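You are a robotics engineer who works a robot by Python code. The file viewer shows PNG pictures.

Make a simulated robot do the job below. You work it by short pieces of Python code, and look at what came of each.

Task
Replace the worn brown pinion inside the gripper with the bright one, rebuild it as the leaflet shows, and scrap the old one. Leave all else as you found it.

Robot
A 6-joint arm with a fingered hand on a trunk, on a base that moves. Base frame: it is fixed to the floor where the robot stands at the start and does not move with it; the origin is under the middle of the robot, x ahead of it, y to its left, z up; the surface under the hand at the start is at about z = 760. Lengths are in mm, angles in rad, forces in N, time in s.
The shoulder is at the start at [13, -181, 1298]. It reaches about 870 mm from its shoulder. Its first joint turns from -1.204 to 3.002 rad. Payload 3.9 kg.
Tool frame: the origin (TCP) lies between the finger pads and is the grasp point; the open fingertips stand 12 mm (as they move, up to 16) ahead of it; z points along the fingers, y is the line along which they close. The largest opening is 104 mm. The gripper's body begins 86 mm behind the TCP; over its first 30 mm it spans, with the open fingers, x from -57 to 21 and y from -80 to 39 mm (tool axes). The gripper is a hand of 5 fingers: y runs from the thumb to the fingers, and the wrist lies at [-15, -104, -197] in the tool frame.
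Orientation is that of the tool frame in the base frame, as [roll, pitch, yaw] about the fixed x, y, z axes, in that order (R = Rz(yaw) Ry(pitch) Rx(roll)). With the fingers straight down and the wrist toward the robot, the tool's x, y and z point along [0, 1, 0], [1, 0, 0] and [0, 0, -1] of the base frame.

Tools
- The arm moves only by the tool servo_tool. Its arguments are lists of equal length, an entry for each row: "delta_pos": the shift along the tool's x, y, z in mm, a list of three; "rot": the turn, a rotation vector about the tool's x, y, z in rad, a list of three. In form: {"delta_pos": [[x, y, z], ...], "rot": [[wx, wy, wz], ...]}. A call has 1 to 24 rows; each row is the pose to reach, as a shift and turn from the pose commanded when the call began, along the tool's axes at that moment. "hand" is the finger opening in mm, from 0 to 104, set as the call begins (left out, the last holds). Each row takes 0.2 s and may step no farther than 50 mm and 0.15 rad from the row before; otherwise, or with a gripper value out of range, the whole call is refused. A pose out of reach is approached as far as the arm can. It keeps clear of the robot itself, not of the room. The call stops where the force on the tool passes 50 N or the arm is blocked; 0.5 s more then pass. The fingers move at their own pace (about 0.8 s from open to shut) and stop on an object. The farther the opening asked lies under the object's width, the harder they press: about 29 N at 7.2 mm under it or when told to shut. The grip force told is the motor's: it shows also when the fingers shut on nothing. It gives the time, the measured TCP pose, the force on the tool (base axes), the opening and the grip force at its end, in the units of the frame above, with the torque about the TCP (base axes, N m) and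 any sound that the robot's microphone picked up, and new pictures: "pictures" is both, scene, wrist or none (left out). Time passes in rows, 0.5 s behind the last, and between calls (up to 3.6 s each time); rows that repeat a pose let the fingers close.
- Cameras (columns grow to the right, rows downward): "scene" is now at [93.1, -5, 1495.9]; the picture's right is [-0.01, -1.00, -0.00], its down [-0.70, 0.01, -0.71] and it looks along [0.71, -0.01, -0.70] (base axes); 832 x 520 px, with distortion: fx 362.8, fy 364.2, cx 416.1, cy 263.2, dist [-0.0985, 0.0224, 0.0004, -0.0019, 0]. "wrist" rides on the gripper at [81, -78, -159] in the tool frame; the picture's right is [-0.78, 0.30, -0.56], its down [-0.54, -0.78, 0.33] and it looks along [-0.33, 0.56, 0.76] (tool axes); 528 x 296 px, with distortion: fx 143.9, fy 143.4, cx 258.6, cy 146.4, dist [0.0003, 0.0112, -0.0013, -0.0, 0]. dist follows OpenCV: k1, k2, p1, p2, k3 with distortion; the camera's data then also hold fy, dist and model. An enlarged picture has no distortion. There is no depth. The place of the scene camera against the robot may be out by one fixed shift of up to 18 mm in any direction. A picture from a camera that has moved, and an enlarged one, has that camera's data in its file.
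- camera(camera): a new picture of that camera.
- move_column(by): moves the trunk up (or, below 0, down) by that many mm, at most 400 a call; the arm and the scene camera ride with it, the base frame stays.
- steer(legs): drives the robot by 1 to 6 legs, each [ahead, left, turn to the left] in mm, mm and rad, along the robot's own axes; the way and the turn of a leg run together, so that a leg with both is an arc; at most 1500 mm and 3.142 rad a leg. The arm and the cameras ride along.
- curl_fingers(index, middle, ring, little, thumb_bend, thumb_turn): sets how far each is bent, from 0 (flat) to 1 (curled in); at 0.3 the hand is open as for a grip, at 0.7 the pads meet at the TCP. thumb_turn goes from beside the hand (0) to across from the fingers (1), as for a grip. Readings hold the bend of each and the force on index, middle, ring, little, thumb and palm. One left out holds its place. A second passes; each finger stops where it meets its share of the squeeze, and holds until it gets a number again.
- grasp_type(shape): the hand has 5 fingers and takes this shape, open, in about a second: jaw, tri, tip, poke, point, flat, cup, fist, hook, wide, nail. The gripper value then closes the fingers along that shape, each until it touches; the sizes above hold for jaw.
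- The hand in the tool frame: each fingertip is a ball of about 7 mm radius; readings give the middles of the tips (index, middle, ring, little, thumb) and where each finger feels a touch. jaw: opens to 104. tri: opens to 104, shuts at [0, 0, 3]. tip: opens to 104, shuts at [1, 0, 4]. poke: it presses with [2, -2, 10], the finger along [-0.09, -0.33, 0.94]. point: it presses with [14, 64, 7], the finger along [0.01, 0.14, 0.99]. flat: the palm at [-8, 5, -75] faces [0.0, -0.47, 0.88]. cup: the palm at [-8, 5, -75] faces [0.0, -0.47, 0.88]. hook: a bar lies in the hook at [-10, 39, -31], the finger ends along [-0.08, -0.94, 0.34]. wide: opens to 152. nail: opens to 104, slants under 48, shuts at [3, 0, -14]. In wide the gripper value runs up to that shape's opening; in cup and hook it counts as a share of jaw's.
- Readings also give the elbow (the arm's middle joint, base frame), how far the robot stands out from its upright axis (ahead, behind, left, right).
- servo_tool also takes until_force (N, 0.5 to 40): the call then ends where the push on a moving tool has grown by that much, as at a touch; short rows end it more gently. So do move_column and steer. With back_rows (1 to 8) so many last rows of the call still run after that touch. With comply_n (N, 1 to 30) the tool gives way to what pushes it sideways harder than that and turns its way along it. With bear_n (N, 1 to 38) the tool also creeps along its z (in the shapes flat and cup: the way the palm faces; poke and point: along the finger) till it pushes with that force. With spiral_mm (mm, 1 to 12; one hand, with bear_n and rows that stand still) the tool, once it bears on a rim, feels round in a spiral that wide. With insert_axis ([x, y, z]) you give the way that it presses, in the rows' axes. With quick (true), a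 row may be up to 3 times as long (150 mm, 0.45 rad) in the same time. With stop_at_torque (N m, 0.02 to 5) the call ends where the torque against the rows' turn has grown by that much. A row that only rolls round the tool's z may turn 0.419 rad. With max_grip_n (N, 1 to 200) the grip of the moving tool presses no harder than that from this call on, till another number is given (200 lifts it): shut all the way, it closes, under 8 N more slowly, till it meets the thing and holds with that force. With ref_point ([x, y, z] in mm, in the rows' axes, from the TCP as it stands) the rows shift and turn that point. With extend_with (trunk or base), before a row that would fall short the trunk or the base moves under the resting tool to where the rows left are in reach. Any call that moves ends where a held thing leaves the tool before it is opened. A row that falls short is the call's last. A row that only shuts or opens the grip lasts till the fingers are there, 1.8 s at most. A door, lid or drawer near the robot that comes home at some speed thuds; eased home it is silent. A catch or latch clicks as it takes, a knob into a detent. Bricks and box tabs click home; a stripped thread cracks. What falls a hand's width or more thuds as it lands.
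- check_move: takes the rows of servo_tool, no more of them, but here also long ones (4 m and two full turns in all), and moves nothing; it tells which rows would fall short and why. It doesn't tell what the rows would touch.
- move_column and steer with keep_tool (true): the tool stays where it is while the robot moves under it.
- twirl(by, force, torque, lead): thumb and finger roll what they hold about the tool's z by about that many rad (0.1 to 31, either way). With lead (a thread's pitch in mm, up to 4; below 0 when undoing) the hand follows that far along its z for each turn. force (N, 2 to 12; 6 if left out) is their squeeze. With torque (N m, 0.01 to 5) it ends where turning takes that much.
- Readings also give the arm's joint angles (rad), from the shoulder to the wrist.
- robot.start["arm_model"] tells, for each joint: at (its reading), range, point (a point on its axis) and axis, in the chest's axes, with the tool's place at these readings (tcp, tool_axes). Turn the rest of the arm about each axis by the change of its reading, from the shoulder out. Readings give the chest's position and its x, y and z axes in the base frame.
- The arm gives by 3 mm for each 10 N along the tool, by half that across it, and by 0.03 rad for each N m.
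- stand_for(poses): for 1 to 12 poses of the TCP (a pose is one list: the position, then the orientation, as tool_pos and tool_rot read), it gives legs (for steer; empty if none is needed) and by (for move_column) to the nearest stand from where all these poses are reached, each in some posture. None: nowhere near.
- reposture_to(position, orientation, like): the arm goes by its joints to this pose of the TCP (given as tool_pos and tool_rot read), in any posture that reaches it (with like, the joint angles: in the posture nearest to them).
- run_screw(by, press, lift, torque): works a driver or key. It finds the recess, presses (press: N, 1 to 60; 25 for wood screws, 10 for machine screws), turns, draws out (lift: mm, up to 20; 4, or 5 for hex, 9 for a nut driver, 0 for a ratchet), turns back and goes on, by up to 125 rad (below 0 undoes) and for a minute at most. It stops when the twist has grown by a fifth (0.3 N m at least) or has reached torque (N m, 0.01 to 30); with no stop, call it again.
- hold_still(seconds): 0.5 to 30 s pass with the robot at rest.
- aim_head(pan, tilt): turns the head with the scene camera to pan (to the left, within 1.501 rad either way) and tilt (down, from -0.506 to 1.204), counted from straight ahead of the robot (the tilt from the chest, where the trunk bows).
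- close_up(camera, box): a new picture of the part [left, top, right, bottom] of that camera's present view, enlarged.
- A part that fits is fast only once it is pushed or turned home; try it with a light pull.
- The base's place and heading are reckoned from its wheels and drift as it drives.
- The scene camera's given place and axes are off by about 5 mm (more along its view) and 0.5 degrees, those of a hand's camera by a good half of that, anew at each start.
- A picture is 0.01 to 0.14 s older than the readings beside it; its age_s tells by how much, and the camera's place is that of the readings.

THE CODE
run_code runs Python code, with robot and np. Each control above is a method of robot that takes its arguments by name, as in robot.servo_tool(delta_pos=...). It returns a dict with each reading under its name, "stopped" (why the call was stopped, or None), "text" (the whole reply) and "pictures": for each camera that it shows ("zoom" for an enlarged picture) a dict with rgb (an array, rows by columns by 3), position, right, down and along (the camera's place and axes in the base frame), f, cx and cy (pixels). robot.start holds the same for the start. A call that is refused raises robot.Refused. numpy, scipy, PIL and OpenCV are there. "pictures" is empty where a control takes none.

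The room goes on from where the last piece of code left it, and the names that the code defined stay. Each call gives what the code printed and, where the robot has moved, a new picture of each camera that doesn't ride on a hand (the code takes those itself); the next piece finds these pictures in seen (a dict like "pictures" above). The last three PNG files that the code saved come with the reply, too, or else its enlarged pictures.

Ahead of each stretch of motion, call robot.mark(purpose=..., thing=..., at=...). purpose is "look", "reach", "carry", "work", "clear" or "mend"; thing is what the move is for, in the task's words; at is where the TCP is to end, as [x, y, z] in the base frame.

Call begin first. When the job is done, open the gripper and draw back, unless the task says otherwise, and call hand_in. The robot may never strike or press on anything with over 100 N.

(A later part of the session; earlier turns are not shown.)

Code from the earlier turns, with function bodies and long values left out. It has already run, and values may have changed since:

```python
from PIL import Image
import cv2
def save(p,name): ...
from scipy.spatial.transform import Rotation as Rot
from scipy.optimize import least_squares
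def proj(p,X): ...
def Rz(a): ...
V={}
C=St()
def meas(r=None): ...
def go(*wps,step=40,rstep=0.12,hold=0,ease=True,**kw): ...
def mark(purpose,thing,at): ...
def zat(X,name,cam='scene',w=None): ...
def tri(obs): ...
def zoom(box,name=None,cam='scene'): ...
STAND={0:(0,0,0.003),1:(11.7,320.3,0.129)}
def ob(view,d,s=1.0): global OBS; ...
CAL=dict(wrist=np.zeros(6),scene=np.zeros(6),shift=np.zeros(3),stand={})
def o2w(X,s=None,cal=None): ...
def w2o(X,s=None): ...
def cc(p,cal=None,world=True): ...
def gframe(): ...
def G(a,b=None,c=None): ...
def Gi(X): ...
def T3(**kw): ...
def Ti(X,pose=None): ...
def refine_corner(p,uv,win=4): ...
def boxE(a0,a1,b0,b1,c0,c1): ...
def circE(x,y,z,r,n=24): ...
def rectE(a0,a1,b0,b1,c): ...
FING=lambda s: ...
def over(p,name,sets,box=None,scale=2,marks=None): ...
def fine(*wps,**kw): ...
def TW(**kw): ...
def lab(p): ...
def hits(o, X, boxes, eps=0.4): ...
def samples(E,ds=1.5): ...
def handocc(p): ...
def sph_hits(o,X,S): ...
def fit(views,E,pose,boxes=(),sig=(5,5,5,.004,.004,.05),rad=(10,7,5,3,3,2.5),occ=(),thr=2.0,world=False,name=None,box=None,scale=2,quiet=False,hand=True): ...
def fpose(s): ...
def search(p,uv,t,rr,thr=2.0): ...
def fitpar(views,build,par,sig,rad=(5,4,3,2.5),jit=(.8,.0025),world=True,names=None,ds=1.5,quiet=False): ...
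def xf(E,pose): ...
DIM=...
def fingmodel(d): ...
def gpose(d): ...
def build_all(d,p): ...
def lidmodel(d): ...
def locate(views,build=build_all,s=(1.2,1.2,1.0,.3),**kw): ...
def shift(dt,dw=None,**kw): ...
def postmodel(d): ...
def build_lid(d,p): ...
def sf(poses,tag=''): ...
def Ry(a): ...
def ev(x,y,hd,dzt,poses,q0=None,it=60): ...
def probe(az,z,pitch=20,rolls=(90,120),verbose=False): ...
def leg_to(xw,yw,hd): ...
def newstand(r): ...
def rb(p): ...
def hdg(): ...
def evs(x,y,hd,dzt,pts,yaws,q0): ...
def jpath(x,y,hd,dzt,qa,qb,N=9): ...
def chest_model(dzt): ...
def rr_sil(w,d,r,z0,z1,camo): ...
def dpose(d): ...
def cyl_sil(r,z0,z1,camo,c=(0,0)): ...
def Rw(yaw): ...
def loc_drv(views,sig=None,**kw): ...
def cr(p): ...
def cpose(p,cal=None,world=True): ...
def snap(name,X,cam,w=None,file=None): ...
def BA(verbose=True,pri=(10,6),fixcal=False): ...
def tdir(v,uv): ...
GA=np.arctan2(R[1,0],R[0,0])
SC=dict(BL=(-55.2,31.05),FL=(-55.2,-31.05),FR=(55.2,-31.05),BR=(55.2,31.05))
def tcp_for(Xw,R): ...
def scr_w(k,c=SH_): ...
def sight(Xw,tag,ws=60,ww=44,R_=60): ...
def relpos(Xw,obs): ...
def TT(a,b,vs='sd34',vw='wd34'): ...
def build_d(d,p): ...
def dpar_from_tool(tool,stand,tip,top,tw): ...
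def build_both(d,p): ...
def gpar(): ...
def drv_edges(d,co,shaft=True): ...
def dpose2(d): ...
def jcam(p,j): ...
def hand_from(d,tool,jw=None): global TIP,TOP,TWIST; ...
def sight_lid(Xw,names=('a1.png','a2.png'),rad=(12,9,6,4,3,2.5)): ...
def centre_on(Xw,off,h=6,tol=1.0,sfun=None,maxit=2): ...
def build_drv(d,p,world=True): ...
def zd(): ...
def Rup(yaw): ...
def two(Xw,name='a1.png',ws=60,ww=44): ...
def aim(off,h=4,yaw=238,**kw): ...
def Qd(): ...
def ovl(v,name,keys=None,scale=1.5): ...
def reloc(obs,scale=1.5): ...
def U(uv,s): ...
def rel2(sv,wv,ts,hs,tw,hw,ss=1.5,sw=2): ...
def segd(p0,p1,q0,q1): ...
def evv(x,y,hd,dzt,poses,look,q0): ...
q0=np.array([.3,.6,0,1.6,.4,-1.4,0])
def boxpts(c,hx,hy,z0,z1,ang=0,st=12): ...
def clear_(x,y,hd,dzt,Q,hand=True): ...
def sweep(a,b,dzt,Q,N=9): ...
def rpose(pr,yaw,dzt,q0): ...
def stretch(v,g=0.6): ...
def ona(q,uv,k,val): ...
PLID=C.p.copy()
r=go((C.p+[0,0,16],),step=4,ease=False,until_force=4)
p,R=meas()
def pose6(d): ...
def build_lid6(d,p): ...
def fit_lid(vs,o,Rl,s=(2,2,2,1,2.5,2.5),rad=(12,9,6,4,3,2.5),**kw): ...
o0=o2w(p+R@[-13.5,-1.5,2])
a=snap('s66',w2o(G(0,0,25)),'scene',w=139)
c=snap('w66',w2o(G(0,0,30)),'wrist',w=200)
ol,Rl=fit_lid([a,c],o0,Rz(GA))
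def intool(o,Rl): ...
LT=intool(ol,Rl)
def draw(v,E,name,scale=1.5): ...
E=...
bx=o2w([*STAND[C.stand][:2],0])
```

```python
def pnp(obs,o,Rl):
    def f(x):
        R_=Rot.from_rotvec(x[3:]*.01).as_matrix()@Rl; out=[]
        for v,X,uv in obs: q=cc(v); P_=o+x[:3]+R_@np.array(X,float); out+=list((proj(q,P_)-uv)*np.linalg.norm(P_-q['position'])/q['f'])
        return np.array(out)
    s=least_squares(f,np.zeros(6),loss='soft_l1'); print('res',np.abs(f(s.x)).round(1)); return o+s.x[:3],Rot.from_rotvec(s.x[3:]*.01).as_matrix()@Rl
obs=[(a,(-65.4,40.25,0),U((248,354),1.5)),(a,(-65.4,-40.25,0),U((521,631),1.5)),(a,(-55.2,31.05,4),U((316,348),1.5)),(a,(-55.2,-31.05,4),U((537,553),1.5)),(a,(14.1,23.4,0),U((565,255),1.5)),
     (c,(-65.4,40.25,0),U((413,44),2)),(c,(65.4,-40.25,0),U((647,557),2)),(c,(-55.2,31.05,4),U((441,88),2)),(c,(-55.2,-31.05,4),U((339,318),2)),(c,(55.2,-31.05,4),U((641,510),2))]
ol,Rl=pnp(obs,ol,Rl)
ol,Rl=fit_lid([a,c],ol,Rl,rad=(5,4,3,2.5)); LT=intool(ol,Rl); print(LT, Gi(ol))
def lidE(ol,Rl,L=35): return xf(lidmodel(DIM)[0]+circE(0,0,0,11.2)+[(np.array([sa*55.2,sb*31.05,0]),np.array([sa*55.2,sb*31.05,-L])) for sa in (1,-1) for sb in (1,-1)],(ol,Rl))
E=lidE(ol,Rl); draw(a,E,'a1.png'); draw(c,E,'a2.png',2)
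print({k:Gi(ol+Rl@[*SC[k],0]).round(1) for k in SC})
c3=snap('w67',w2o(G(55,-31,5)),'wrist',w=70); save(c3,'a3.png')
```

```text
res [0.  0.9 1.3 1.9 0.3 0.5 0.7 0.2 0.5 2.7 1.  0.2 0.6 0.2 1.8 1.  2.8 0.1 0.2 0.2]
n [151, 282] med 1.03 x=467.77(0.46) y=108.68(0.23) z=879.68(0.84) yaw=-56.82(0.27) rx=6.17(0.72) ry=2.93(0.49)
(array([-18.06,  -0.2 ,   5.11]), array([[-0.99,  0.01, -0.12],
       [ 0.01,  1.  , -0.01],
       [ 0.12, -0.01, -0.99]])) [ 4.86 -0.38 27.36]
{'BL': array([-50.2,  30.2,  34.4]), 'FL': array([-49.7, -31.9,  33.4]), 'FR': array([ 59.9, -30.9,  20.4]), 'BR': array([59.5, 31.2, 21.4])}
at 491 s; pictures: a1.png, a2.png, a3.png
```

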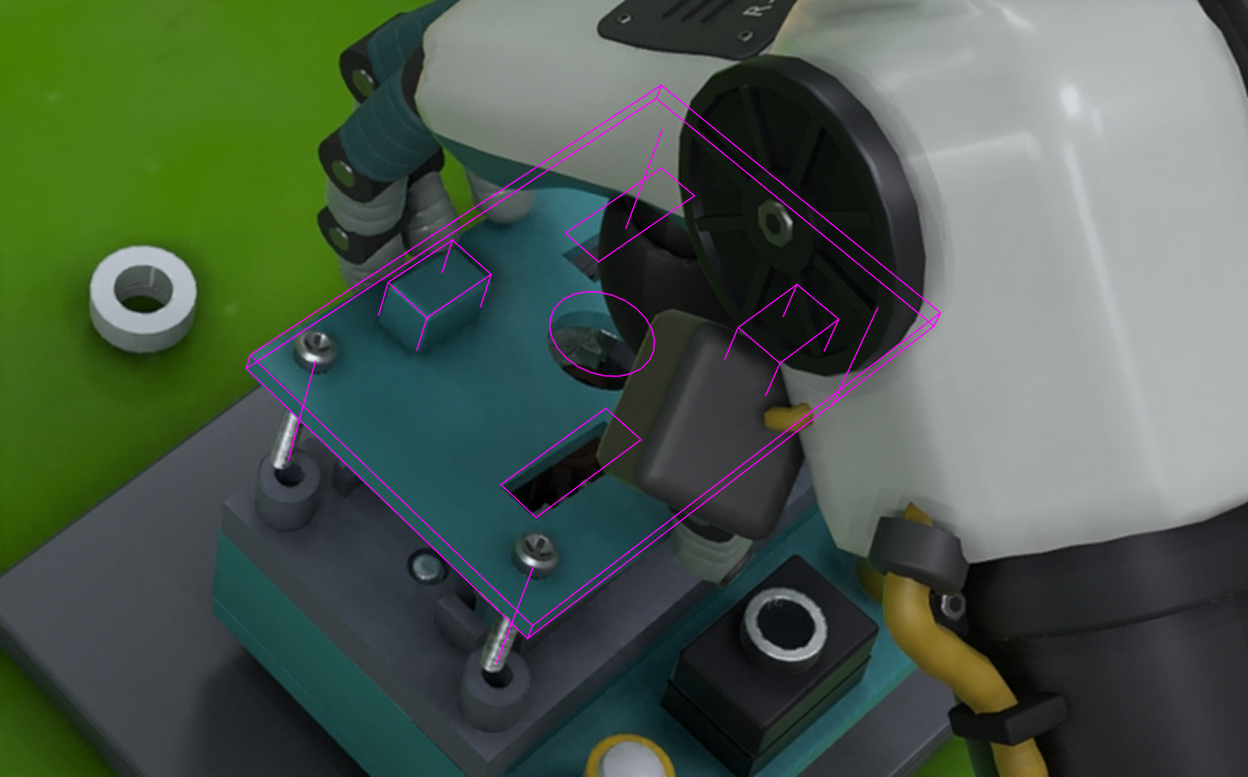

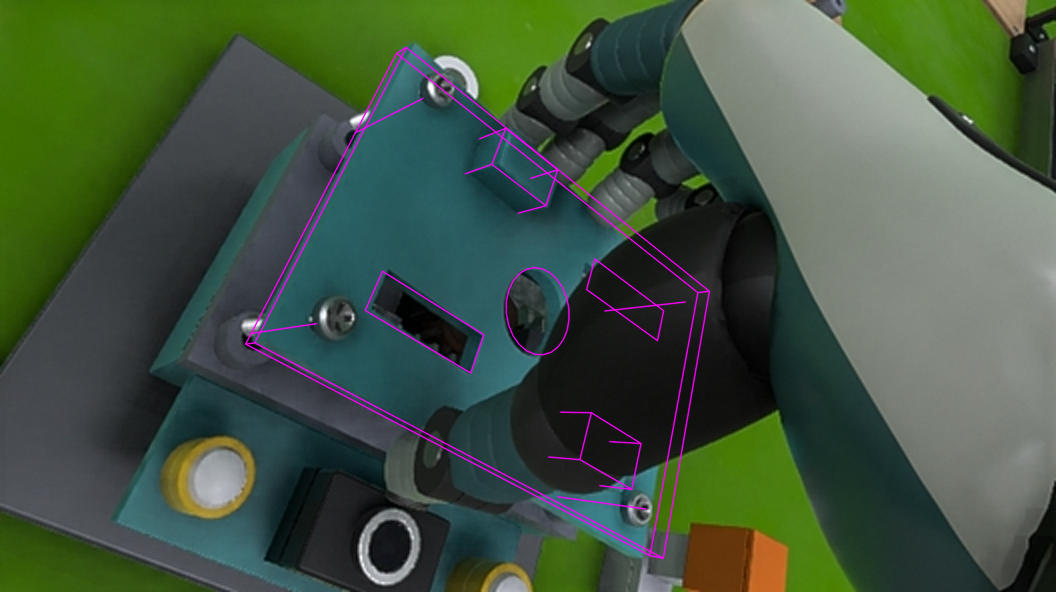

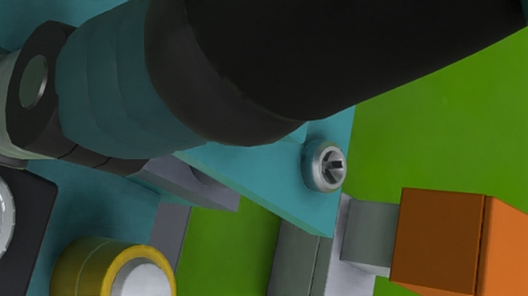

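```python
ovl(a,'a1.png',keys=['x']); ovl(c,'a2.png',keys=['x'],scale=2.4)
c4=snap('w68',w2o(G(-30,0,30)),'wrist',w=110); ovl(c4,'a3.png',keys=['x'],scale=2.4)
```

```text
at 491 s; pictures: a1.png, a2.png, a3.png
```

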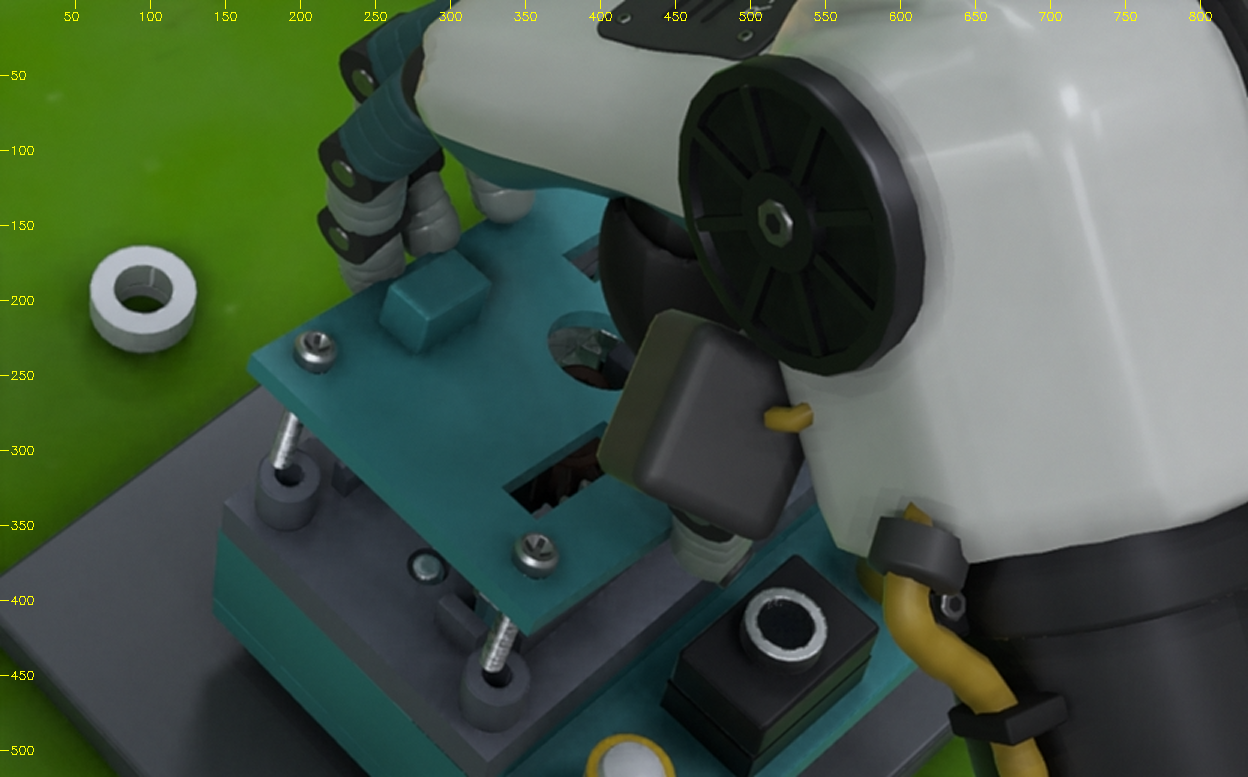

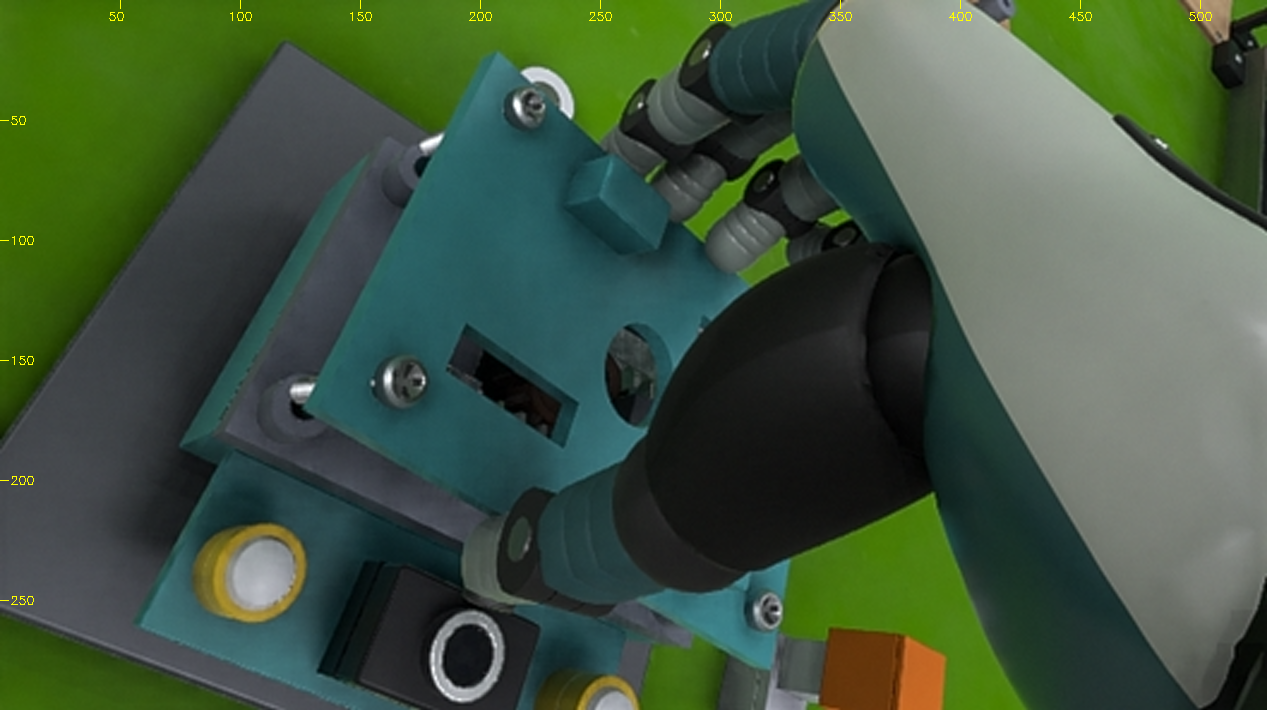

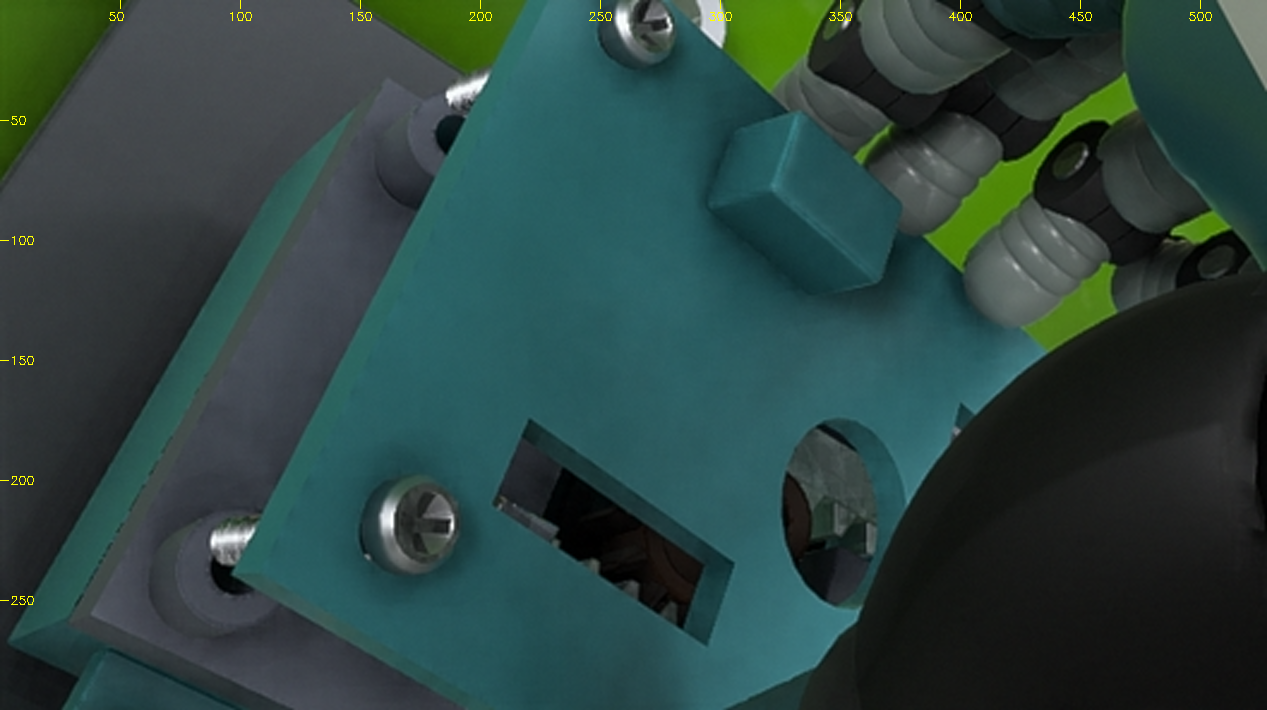

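```python
obs=[(a,(-65.4,40.25,0),U((251,353),1.5)),(a,(-65.4,-40.25,0),U((528,623),1.5)),(a,(14.1,23.4,0),U((564,255),1.5)),(a,(-46.1,-13.7,0),U((503,488),1.5)),(a,(-46.1,-23.4,0),U((535,517),1.5)),
     (c,(-65.4,40.25,0),U((498,52),2.4)),(c,(65.4,-40.25,0),U((772,667),2.4)),
     (c4,(-46.1,-13.7,0),U((528,419),2.4)),(c4,(-46.1,-23.4,0),U((492,505),2.4)),(c4,(-14.1,-13.7,0),U((734,563),2.4)),(c4,(-14.1,-23.4,0),U((708,646),2.4)),(c4,(14.1,23.4,0),U((960,402),2.4)),(c4,(-65.4,-40.25,0),U((251,572),2.4))]
ol,Rl=pnp(obs,ol,Rl); print(intool(ol,Rl))
ol,Rl=fit_lid([a,c,c4],ol,Rl,rad=(3,2.5,2.5)); LT=intool(ol,Rl); print(LT, Gi(ol))
E=lidE(ol,Rl); draw(a,E,'a1.png'); draw(c,E,'a2.png',2)
print({k:Gi(ol+Rl@[*SC[k],0]).round(1) for k in SC})
```

```text
res [0.1 0.9 0.9 0.9 0.1 2.5 0.5 1.3 0.1 0.6 1.  1.1 0.  0.2 0.7 0.3 0.9 0.1 0.7 0.1 0.9 0.2 0.1 0.1 0.1 0.1]
(array([-18.31,  -0.09,   8.39]), array([[-0.98,  0.  , -0.18],
       [ 0.  ,  1.  , -0.  ],
       [ 0.18, -0.  , -0.98]]))
n [57, 265, 224] med 0.17 x=466.51(0.30) y=108.91(0.13) z=879.22(0.44) yaw=-57.25(0.15) rx=9.62(0.37) ry=7.05(0.37)
(array([-17.19,  -1.13,   5.57]), array([[-0.98,  0.  , -0.21],
       [-0.  ,  1.  ,  0.02],
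       [ 0.21,  0.02, -0.98]])) [ 3.98 -1.31 26.89]
{'BL': array([-50.1,  29.8,  37.9]), 'FL': array([-50. , -32.3,  38.7]), 'FR': array([ 58. , -32.4,  15.9]), 'BR': array([57.9, 29.7, 15.1])}
at 491 s; pictures: a1.png, a2.png
```

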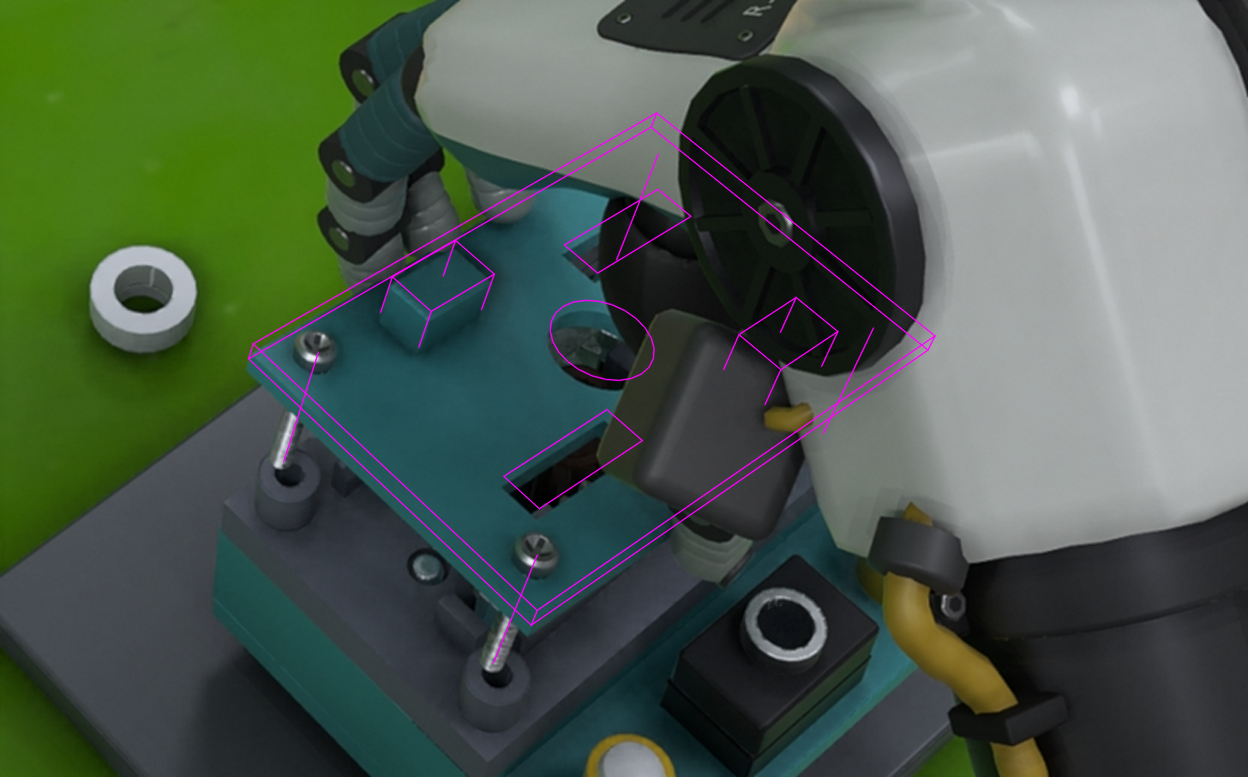

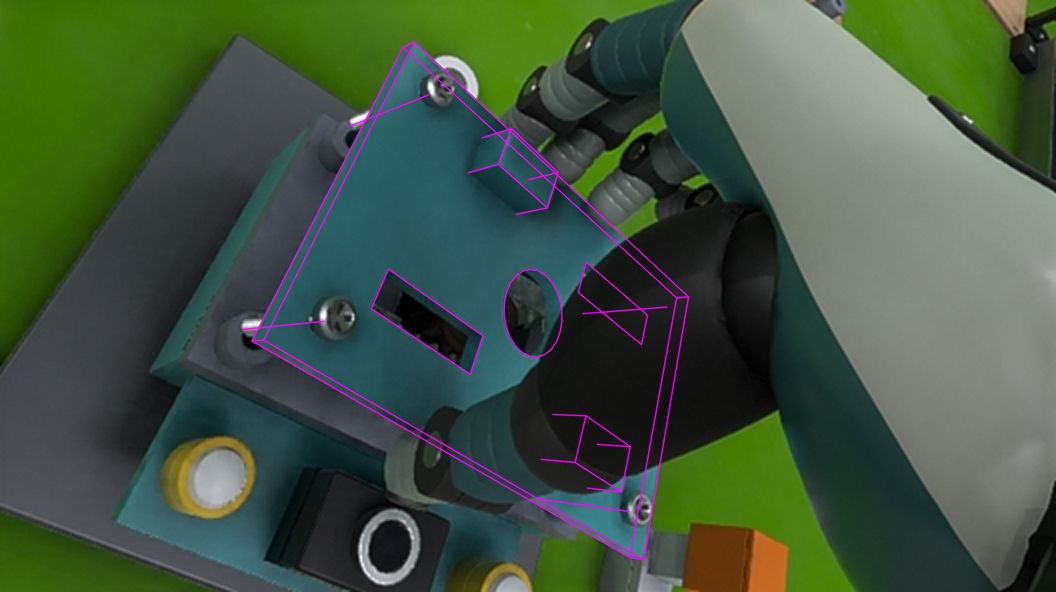

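```python
a5=snap('s69',w2o(G(-56,0,0)),'scene',w=70); c5=snap('w69',w2o(G(-56,-31,-2)),'wrist',w=44); c6=snap('w70',w2o(G(-56,31,-2)),'wrist',w=44)
ovl(a5,'a1.png',keys=['x'])
for v,nm in((c5,'a2.png'),(c6,'a3.png')):
    v2=dict(v); v2['rgb']=stretch(v,.7); ovl(v2,nm,keys=['x'],scale=1.5)
```

```text
at 491 s; pictures: a1.png, a2.png, a3.png
```

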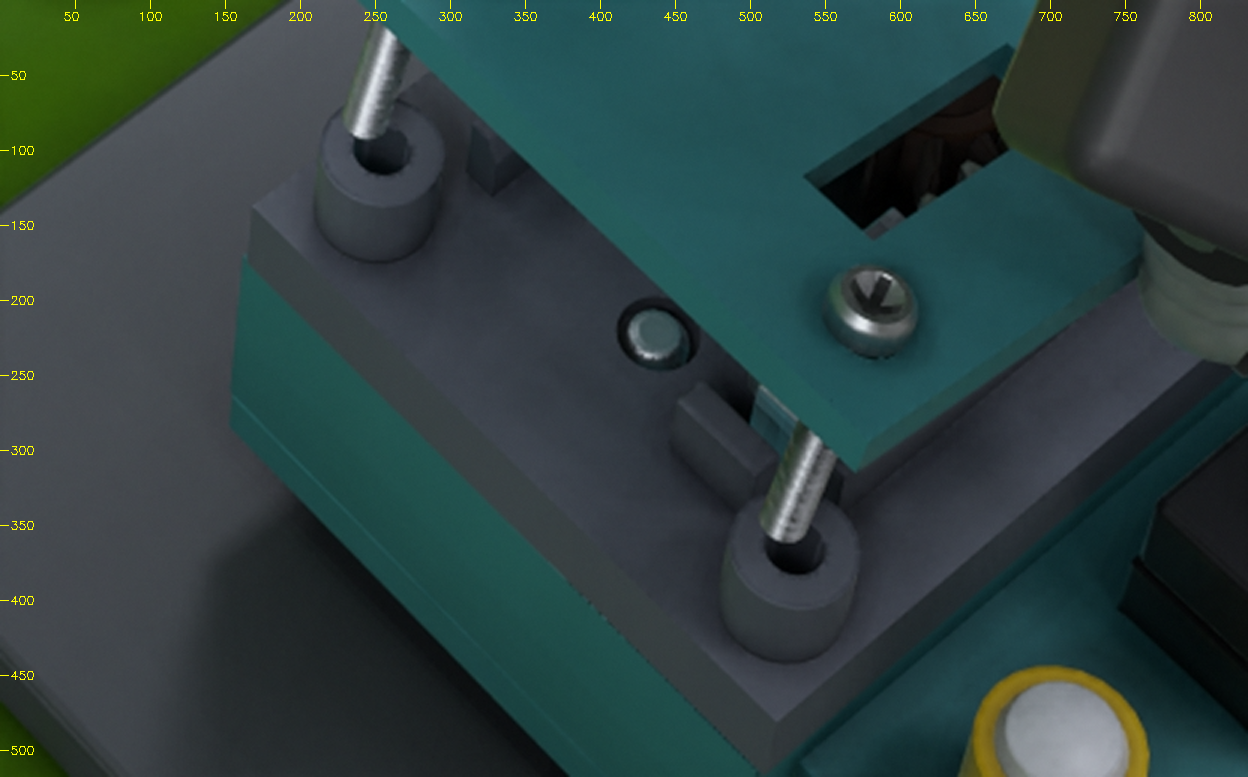

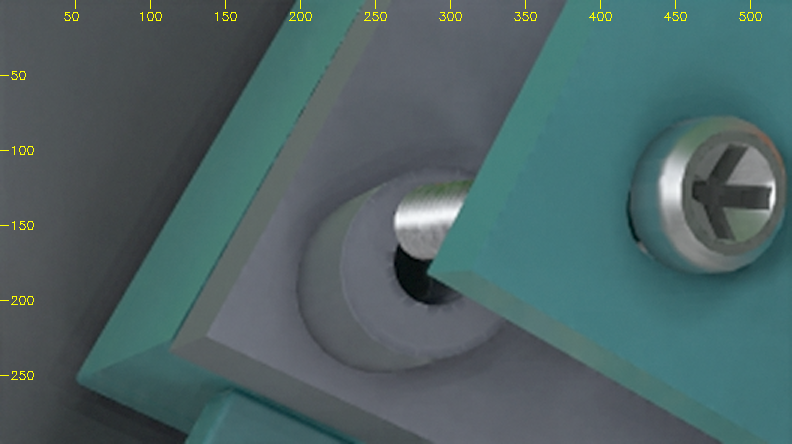

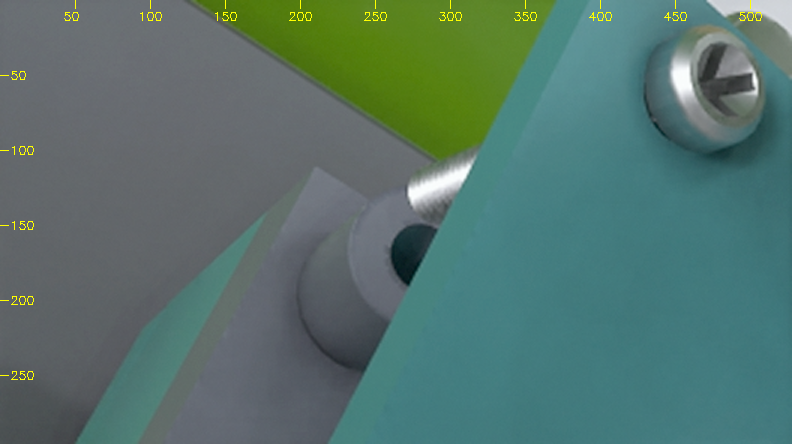

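```python
for nm,wv,ts,hs,tw,hw in (('FL','w69',(785,523),(796,548),(420,226),(427,267)),('BL','w70',(365,122),(383,152),(426,197),(418,256))):
    T,e1=tri([(cc(V['s69']),U(ts,1.5)),(cc(V[wv]),U(tw,1.5))]); H,e2=tri([(cc(V['s69']),U(hs,1.5)),(cc(V[wv]),U(hw,1.5))])
    print(nm,'tip',Gi(T).round(1),round(e1,1),'hole',Gi(H).round(1),round(e2,1),'off',(Gi(T)-Gi(H)).round(1))
    for cam,v,ut,uh in (('s',V['s69'],ts,hs),('w',V[wv],tw,hw)):
        h_=ona(cc(v),U(uh,1.5),2,-4.6); print('   ',cam,'hole',h_.round(1),'tip if at +0,+2,+4',[(ona(cc(v),U(ut,1.5),2,-4.6+z)-h_)[:2].round(1).tolist() for z in (0,2,4)])
```

```text
FL tip [-54.5 -30.5  -1.3] 0.3 hole [-50.3 -29.9 -12.6] 0.1 off [-4.2 -0.5 11.3]
    s hole [-54.1 -32.5  -4.6] tip if at +0,+2,+4 [[1.2, 2.7], [0.2, 2.1], [-0.7, 1.5]]
    w hole [-52.1 -31.7  -4.6] tip if at +0,+2,+4 [[-1.8, 2.3], [-2.3, 1.8], [-2.7, 1.3]]
BL tip [-56.3  31.3   2.4] 0.9 hole [-52.5  31.6  -7.8] 1.0 off [-3.8 -0.3 10.2]
    s hole [-54.7  29.4  -4.6] tip if at +0,+2,+4 [[1.1, 4.0], [0.1, 3.2], [-0.8, 2.3]]
    w hole [-52.6  30.9  -4.6] tip if at +0,+2,+4 [[-1.8, 5.4], [-2.2, 4.2], [-2.6, 3.0]]
at 491 s; pictures: none, as the robot has not moved
```

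```python
mark('mend','lid hangs tilted; set it back',PLID)
ao=Rz(-CAL['stand'][C.stand][2])@np.r_[np.cos(GA),np.sin(GA),0]; bo=np.cross([0,0,1.],ao)
r=go((C.p+ao*.8+[0,0,-4],),step=2,ease=False)
def look_tips(tag):
    a5=snap('s'+tag,w2o(G(-56,0,0)),'scene',w=70); c5=snap('wF'+tag,w2o(G(-56,-31,-2)),'wrist',w=44); c6=snap('wB'+tag,w2o(G(-56,31,-2)),'wrist',w=44)
    ovl(a5,'a1.png',keys=['x'])
    Image.fromarray(np.hstack([cv2.resize(stretch(v,.7),None,fx=1.5,fy=1.5,interpolation=cv2.INTER_CUBIC) for v in (c5,c6)])).save('a2.png')
look_tips('71')
```

```text
t 492.1 pos [470.9 114.3 879.8] rpy [179.85   0.23 121.07] F [0.6, -0.2, -2.2] M [0.01, 0.0, 0.0] w 80.9 gf 15.1 ff [6.4, 4.9, 0.7, 0.0, 11.2, 0.1] stop None
   > touch: [[5.8, 37.9, 2.9], [-11.0, 38.0, 3.2], [-25.4, 38.3, 7.6], -, [0.0, -42.0, 2.0]]
   > joints allow a turn about the tool's z of: [0.349, -1.047]
   > stops so far: 2
at 492 s; pictures: scene, a1.png, a2.png
```

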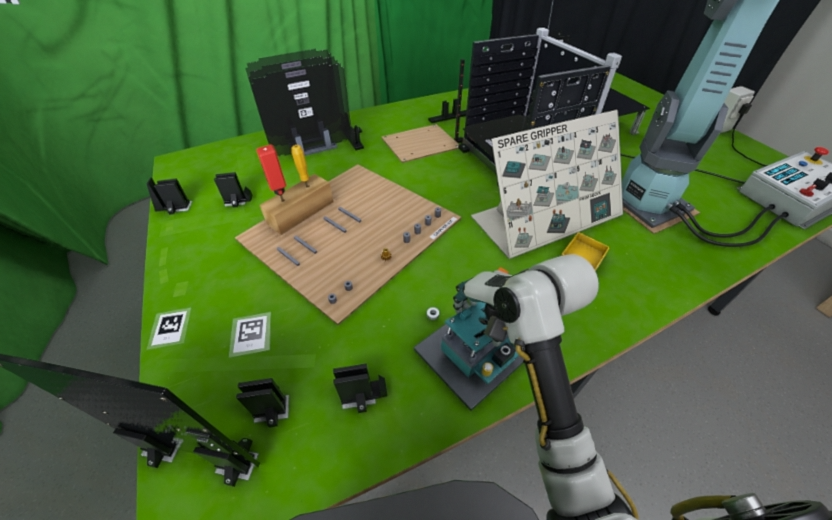

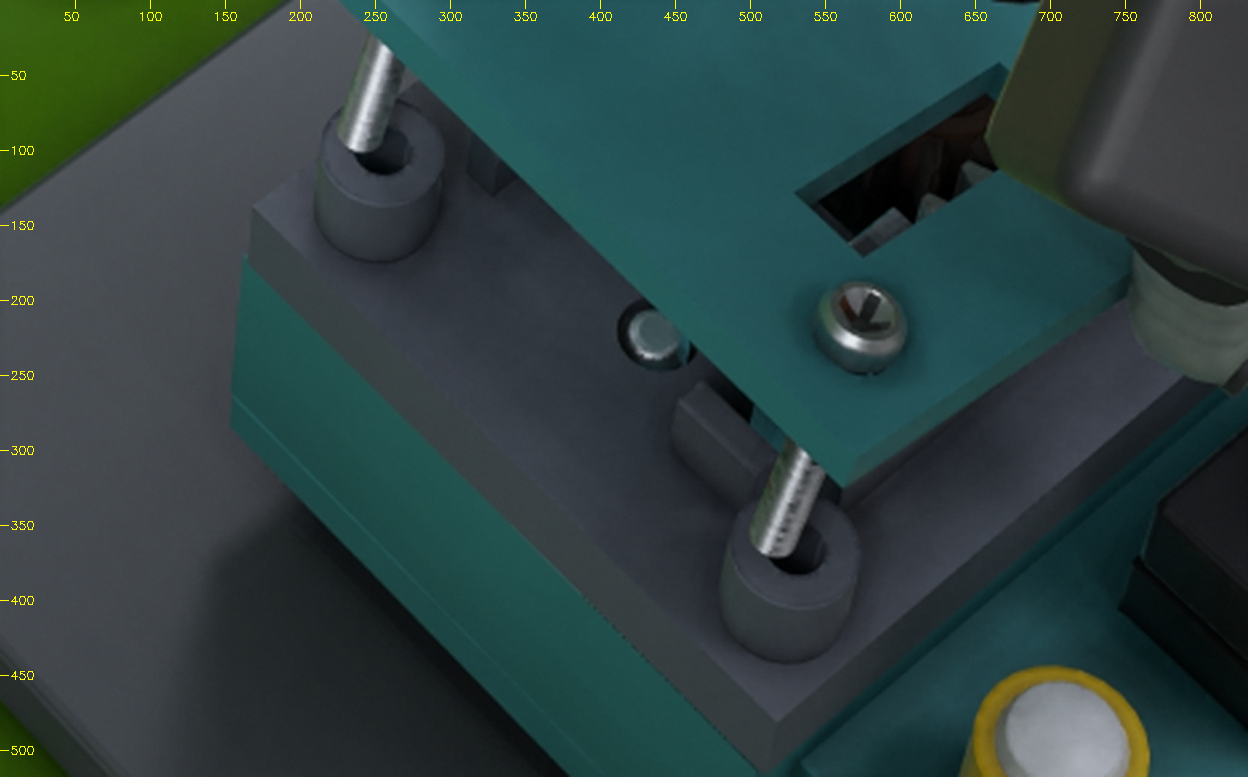

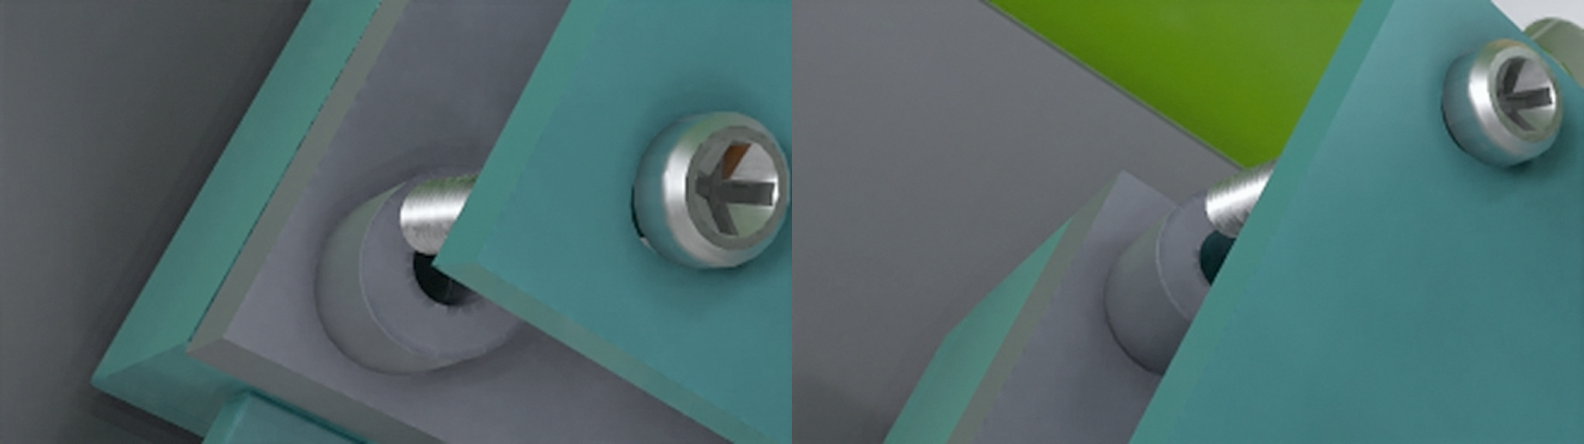

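```python
def about(Pv,axis,deg,dp=(0,0,0)):
    Q=Rot.from_rotvec(np.array(axis)*np.radians(deg)).as_matrix(); return (Pv+Q@(C.p-Pv)+np.array(dp,float),Q@C.R)
r=go(about(w2o(G(-52,0,33)),bo,-8,-ao*1.8-bo*.8),step=3,rstep=.03)
look_tips('72')
p,R=meas(); a=snap('s73',w2o(G(0,0,25)),'scene',w=139); c=snap('w73',w2o(G(0,0,30)),'wrist',w=200); c4=snap('w73b',w2o(G(-30,0,30)),'wrist',w=110)
Dw=Rz(CAL['stand'][C.stand][2])
def fromtool(LT): p,R=meas(); return o2w(p+R@LT[0]),Rz(CAL['stand'][C.stand][2])@R@LT[1]
ol,Rl=fit_lid([c,c4],*fromtool(LT),s=(2,2,2,1,4,4),rad=(10,8,6,4,3,2.5)); print(intool(ol,Rl)); print({k:Gi(ol+Rl@[*SC[k],0]).round(1) for k in SC}); draw(c,lidE(ol,Rl),'a3.png',2)
```

```text
t 494.0 pos [469.2 115.2 886.3] rpy [179.91   8.37 121.12] F [0.5, -0.3, -2.1] M [0.02, 0.04, 0.0] w 80.9 gf 14.9 ff [6.5, 4.6, 0.4, 0.0, 11.2, 0.0] stop None
   > touch: [[6.2, 38.5, 3.7], [-10.8, 37.8, 3.7], [-25.8, 37.7, 6.8], -, [1.1, -42.5, 2.1]]
   > joints allow a turn about the tool's z of: [0.175, -0.873]
   > stops so far: 2
n [290, 239] med 0.20 x=465.69(0.33) y=110.45(0.12) z=882.94(0.40) yaw=-57.58(0.16) rx=3.12(0.33) ry=2.69(0.37)
(array([-16.19,  -1.03,   5.78]), array([[-0.98, -0.  , -0.22],
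       [-0.01,  1.  ,  0.01],
       [ 0.22,  0.01, -0.98]]))
{'BL': array([-52.7,  30.2,  34.2]), 'FL': array([-53. , -31.9,  34.9]), 'FR': array([ 57.1, -32.5,  27. ]), 'BR': array([57.5, 29.6, 26.4])}
at 494 s; pictures: scene, a1.png, a2.png, a3.png
```

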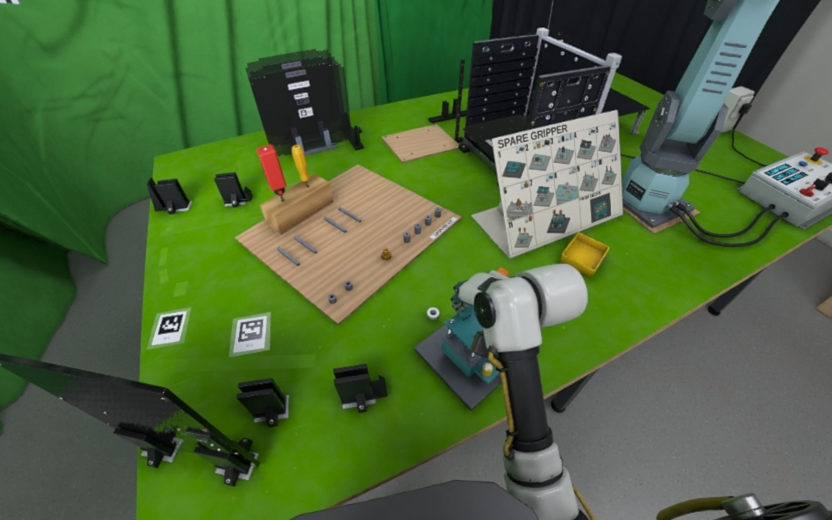

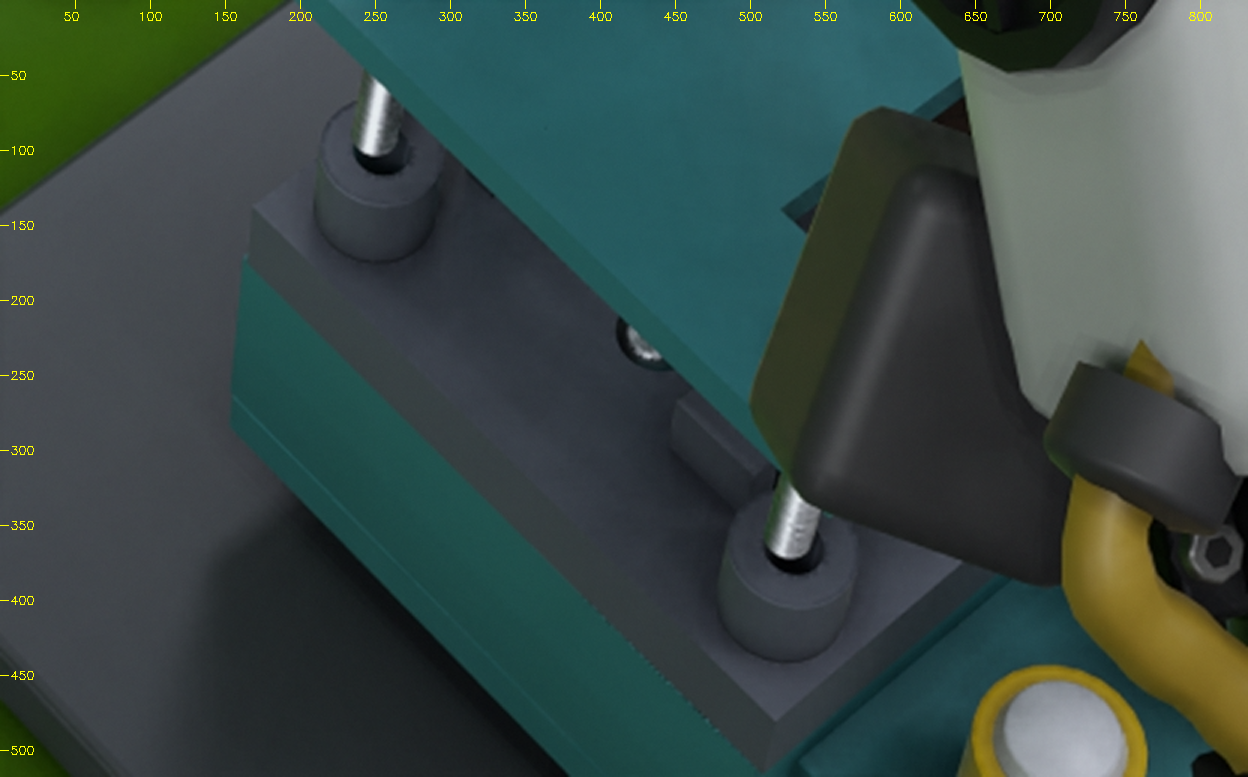

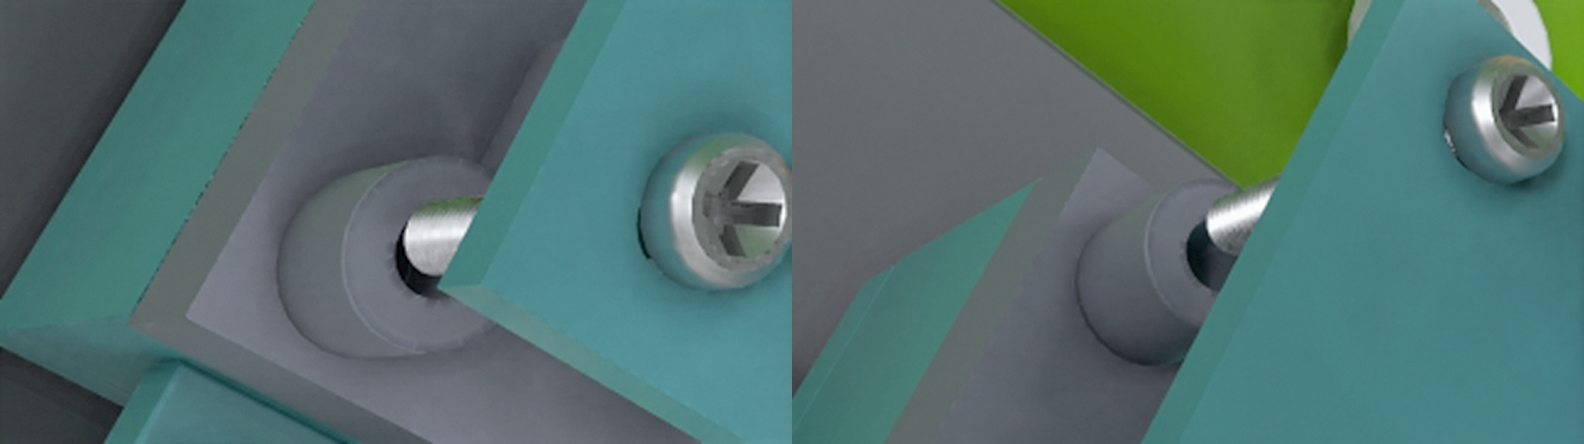

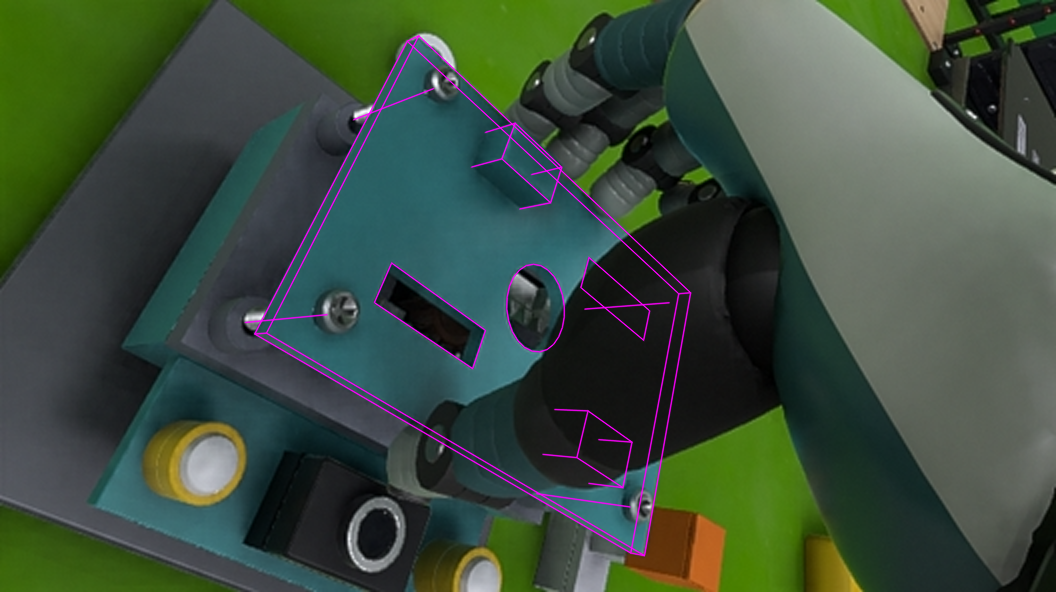

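```python
for nm,wv,ts,hs,tw,hw in (('FL','wF72',(791,541),(795,548),(431,238),(427,260)),('BL','wB72',(377,139),(383,152),(1228-792,226),(1213-792,256))):
    for cam,v,ut,uh in (('s',V['s72'],ts,hs),('w',V[wv],tw,hw)):
        h_=ona(cc(v),U(uh,1.5),2,-4.6); print(nm,cam,'tip if at +0,+2,+4',[(ona(cc(v),U(ut,1.5),2,-4.6+z)-h_)[:2].round(1).tolist() for z in (0,2,4)])
r=go((C.p-bo*.4+[0,0,-8],),step=2,ease=False,until_force=2.5); print(r['stopped'])
look_tips('74')
```

```text
FL s tip if at +0,+2,+4 [[0.3, 0.8], [-0.7, 0.2], [-1.6, -0.4]]
FL w tip if at +0,+2,+4 [[-0.5, 1.4], [-1.2, 0.9], [-1.9, 0.4]]
BL s tip if at +0,+2,+4 [[0.6, 1.6], [-0.3, 0.8], [-1.3, -0.0]]
BL w tip if at +0,+2,+4 [[-0.1, 3.2], [-0.8, 2.0], [-1.5, 0.8]]
t 495.7 pos [468.6 114.6 878.1] rpy [179.97   8.19 121.07] F [1.0, 0.7, -1.4] M [0.05, 0.01, 0.05] w 80.9 gf 15.2 ff [6.2, 5.2, 1.0, 0.1, 11.2, 0.1] stop None
   > touch: [[6.0, 37.7, 3.6], [-10.2, 37.7, 2.8], [-25.5, 38.2, 7.3], -, [-1.2, -42.1, 1.9]]
   > joints allow a turn about the tool's z of: [0.0, -1.047]
   > stops so far: 2
None
at 496 s; pictures: scene, a1.png, a2.png
```

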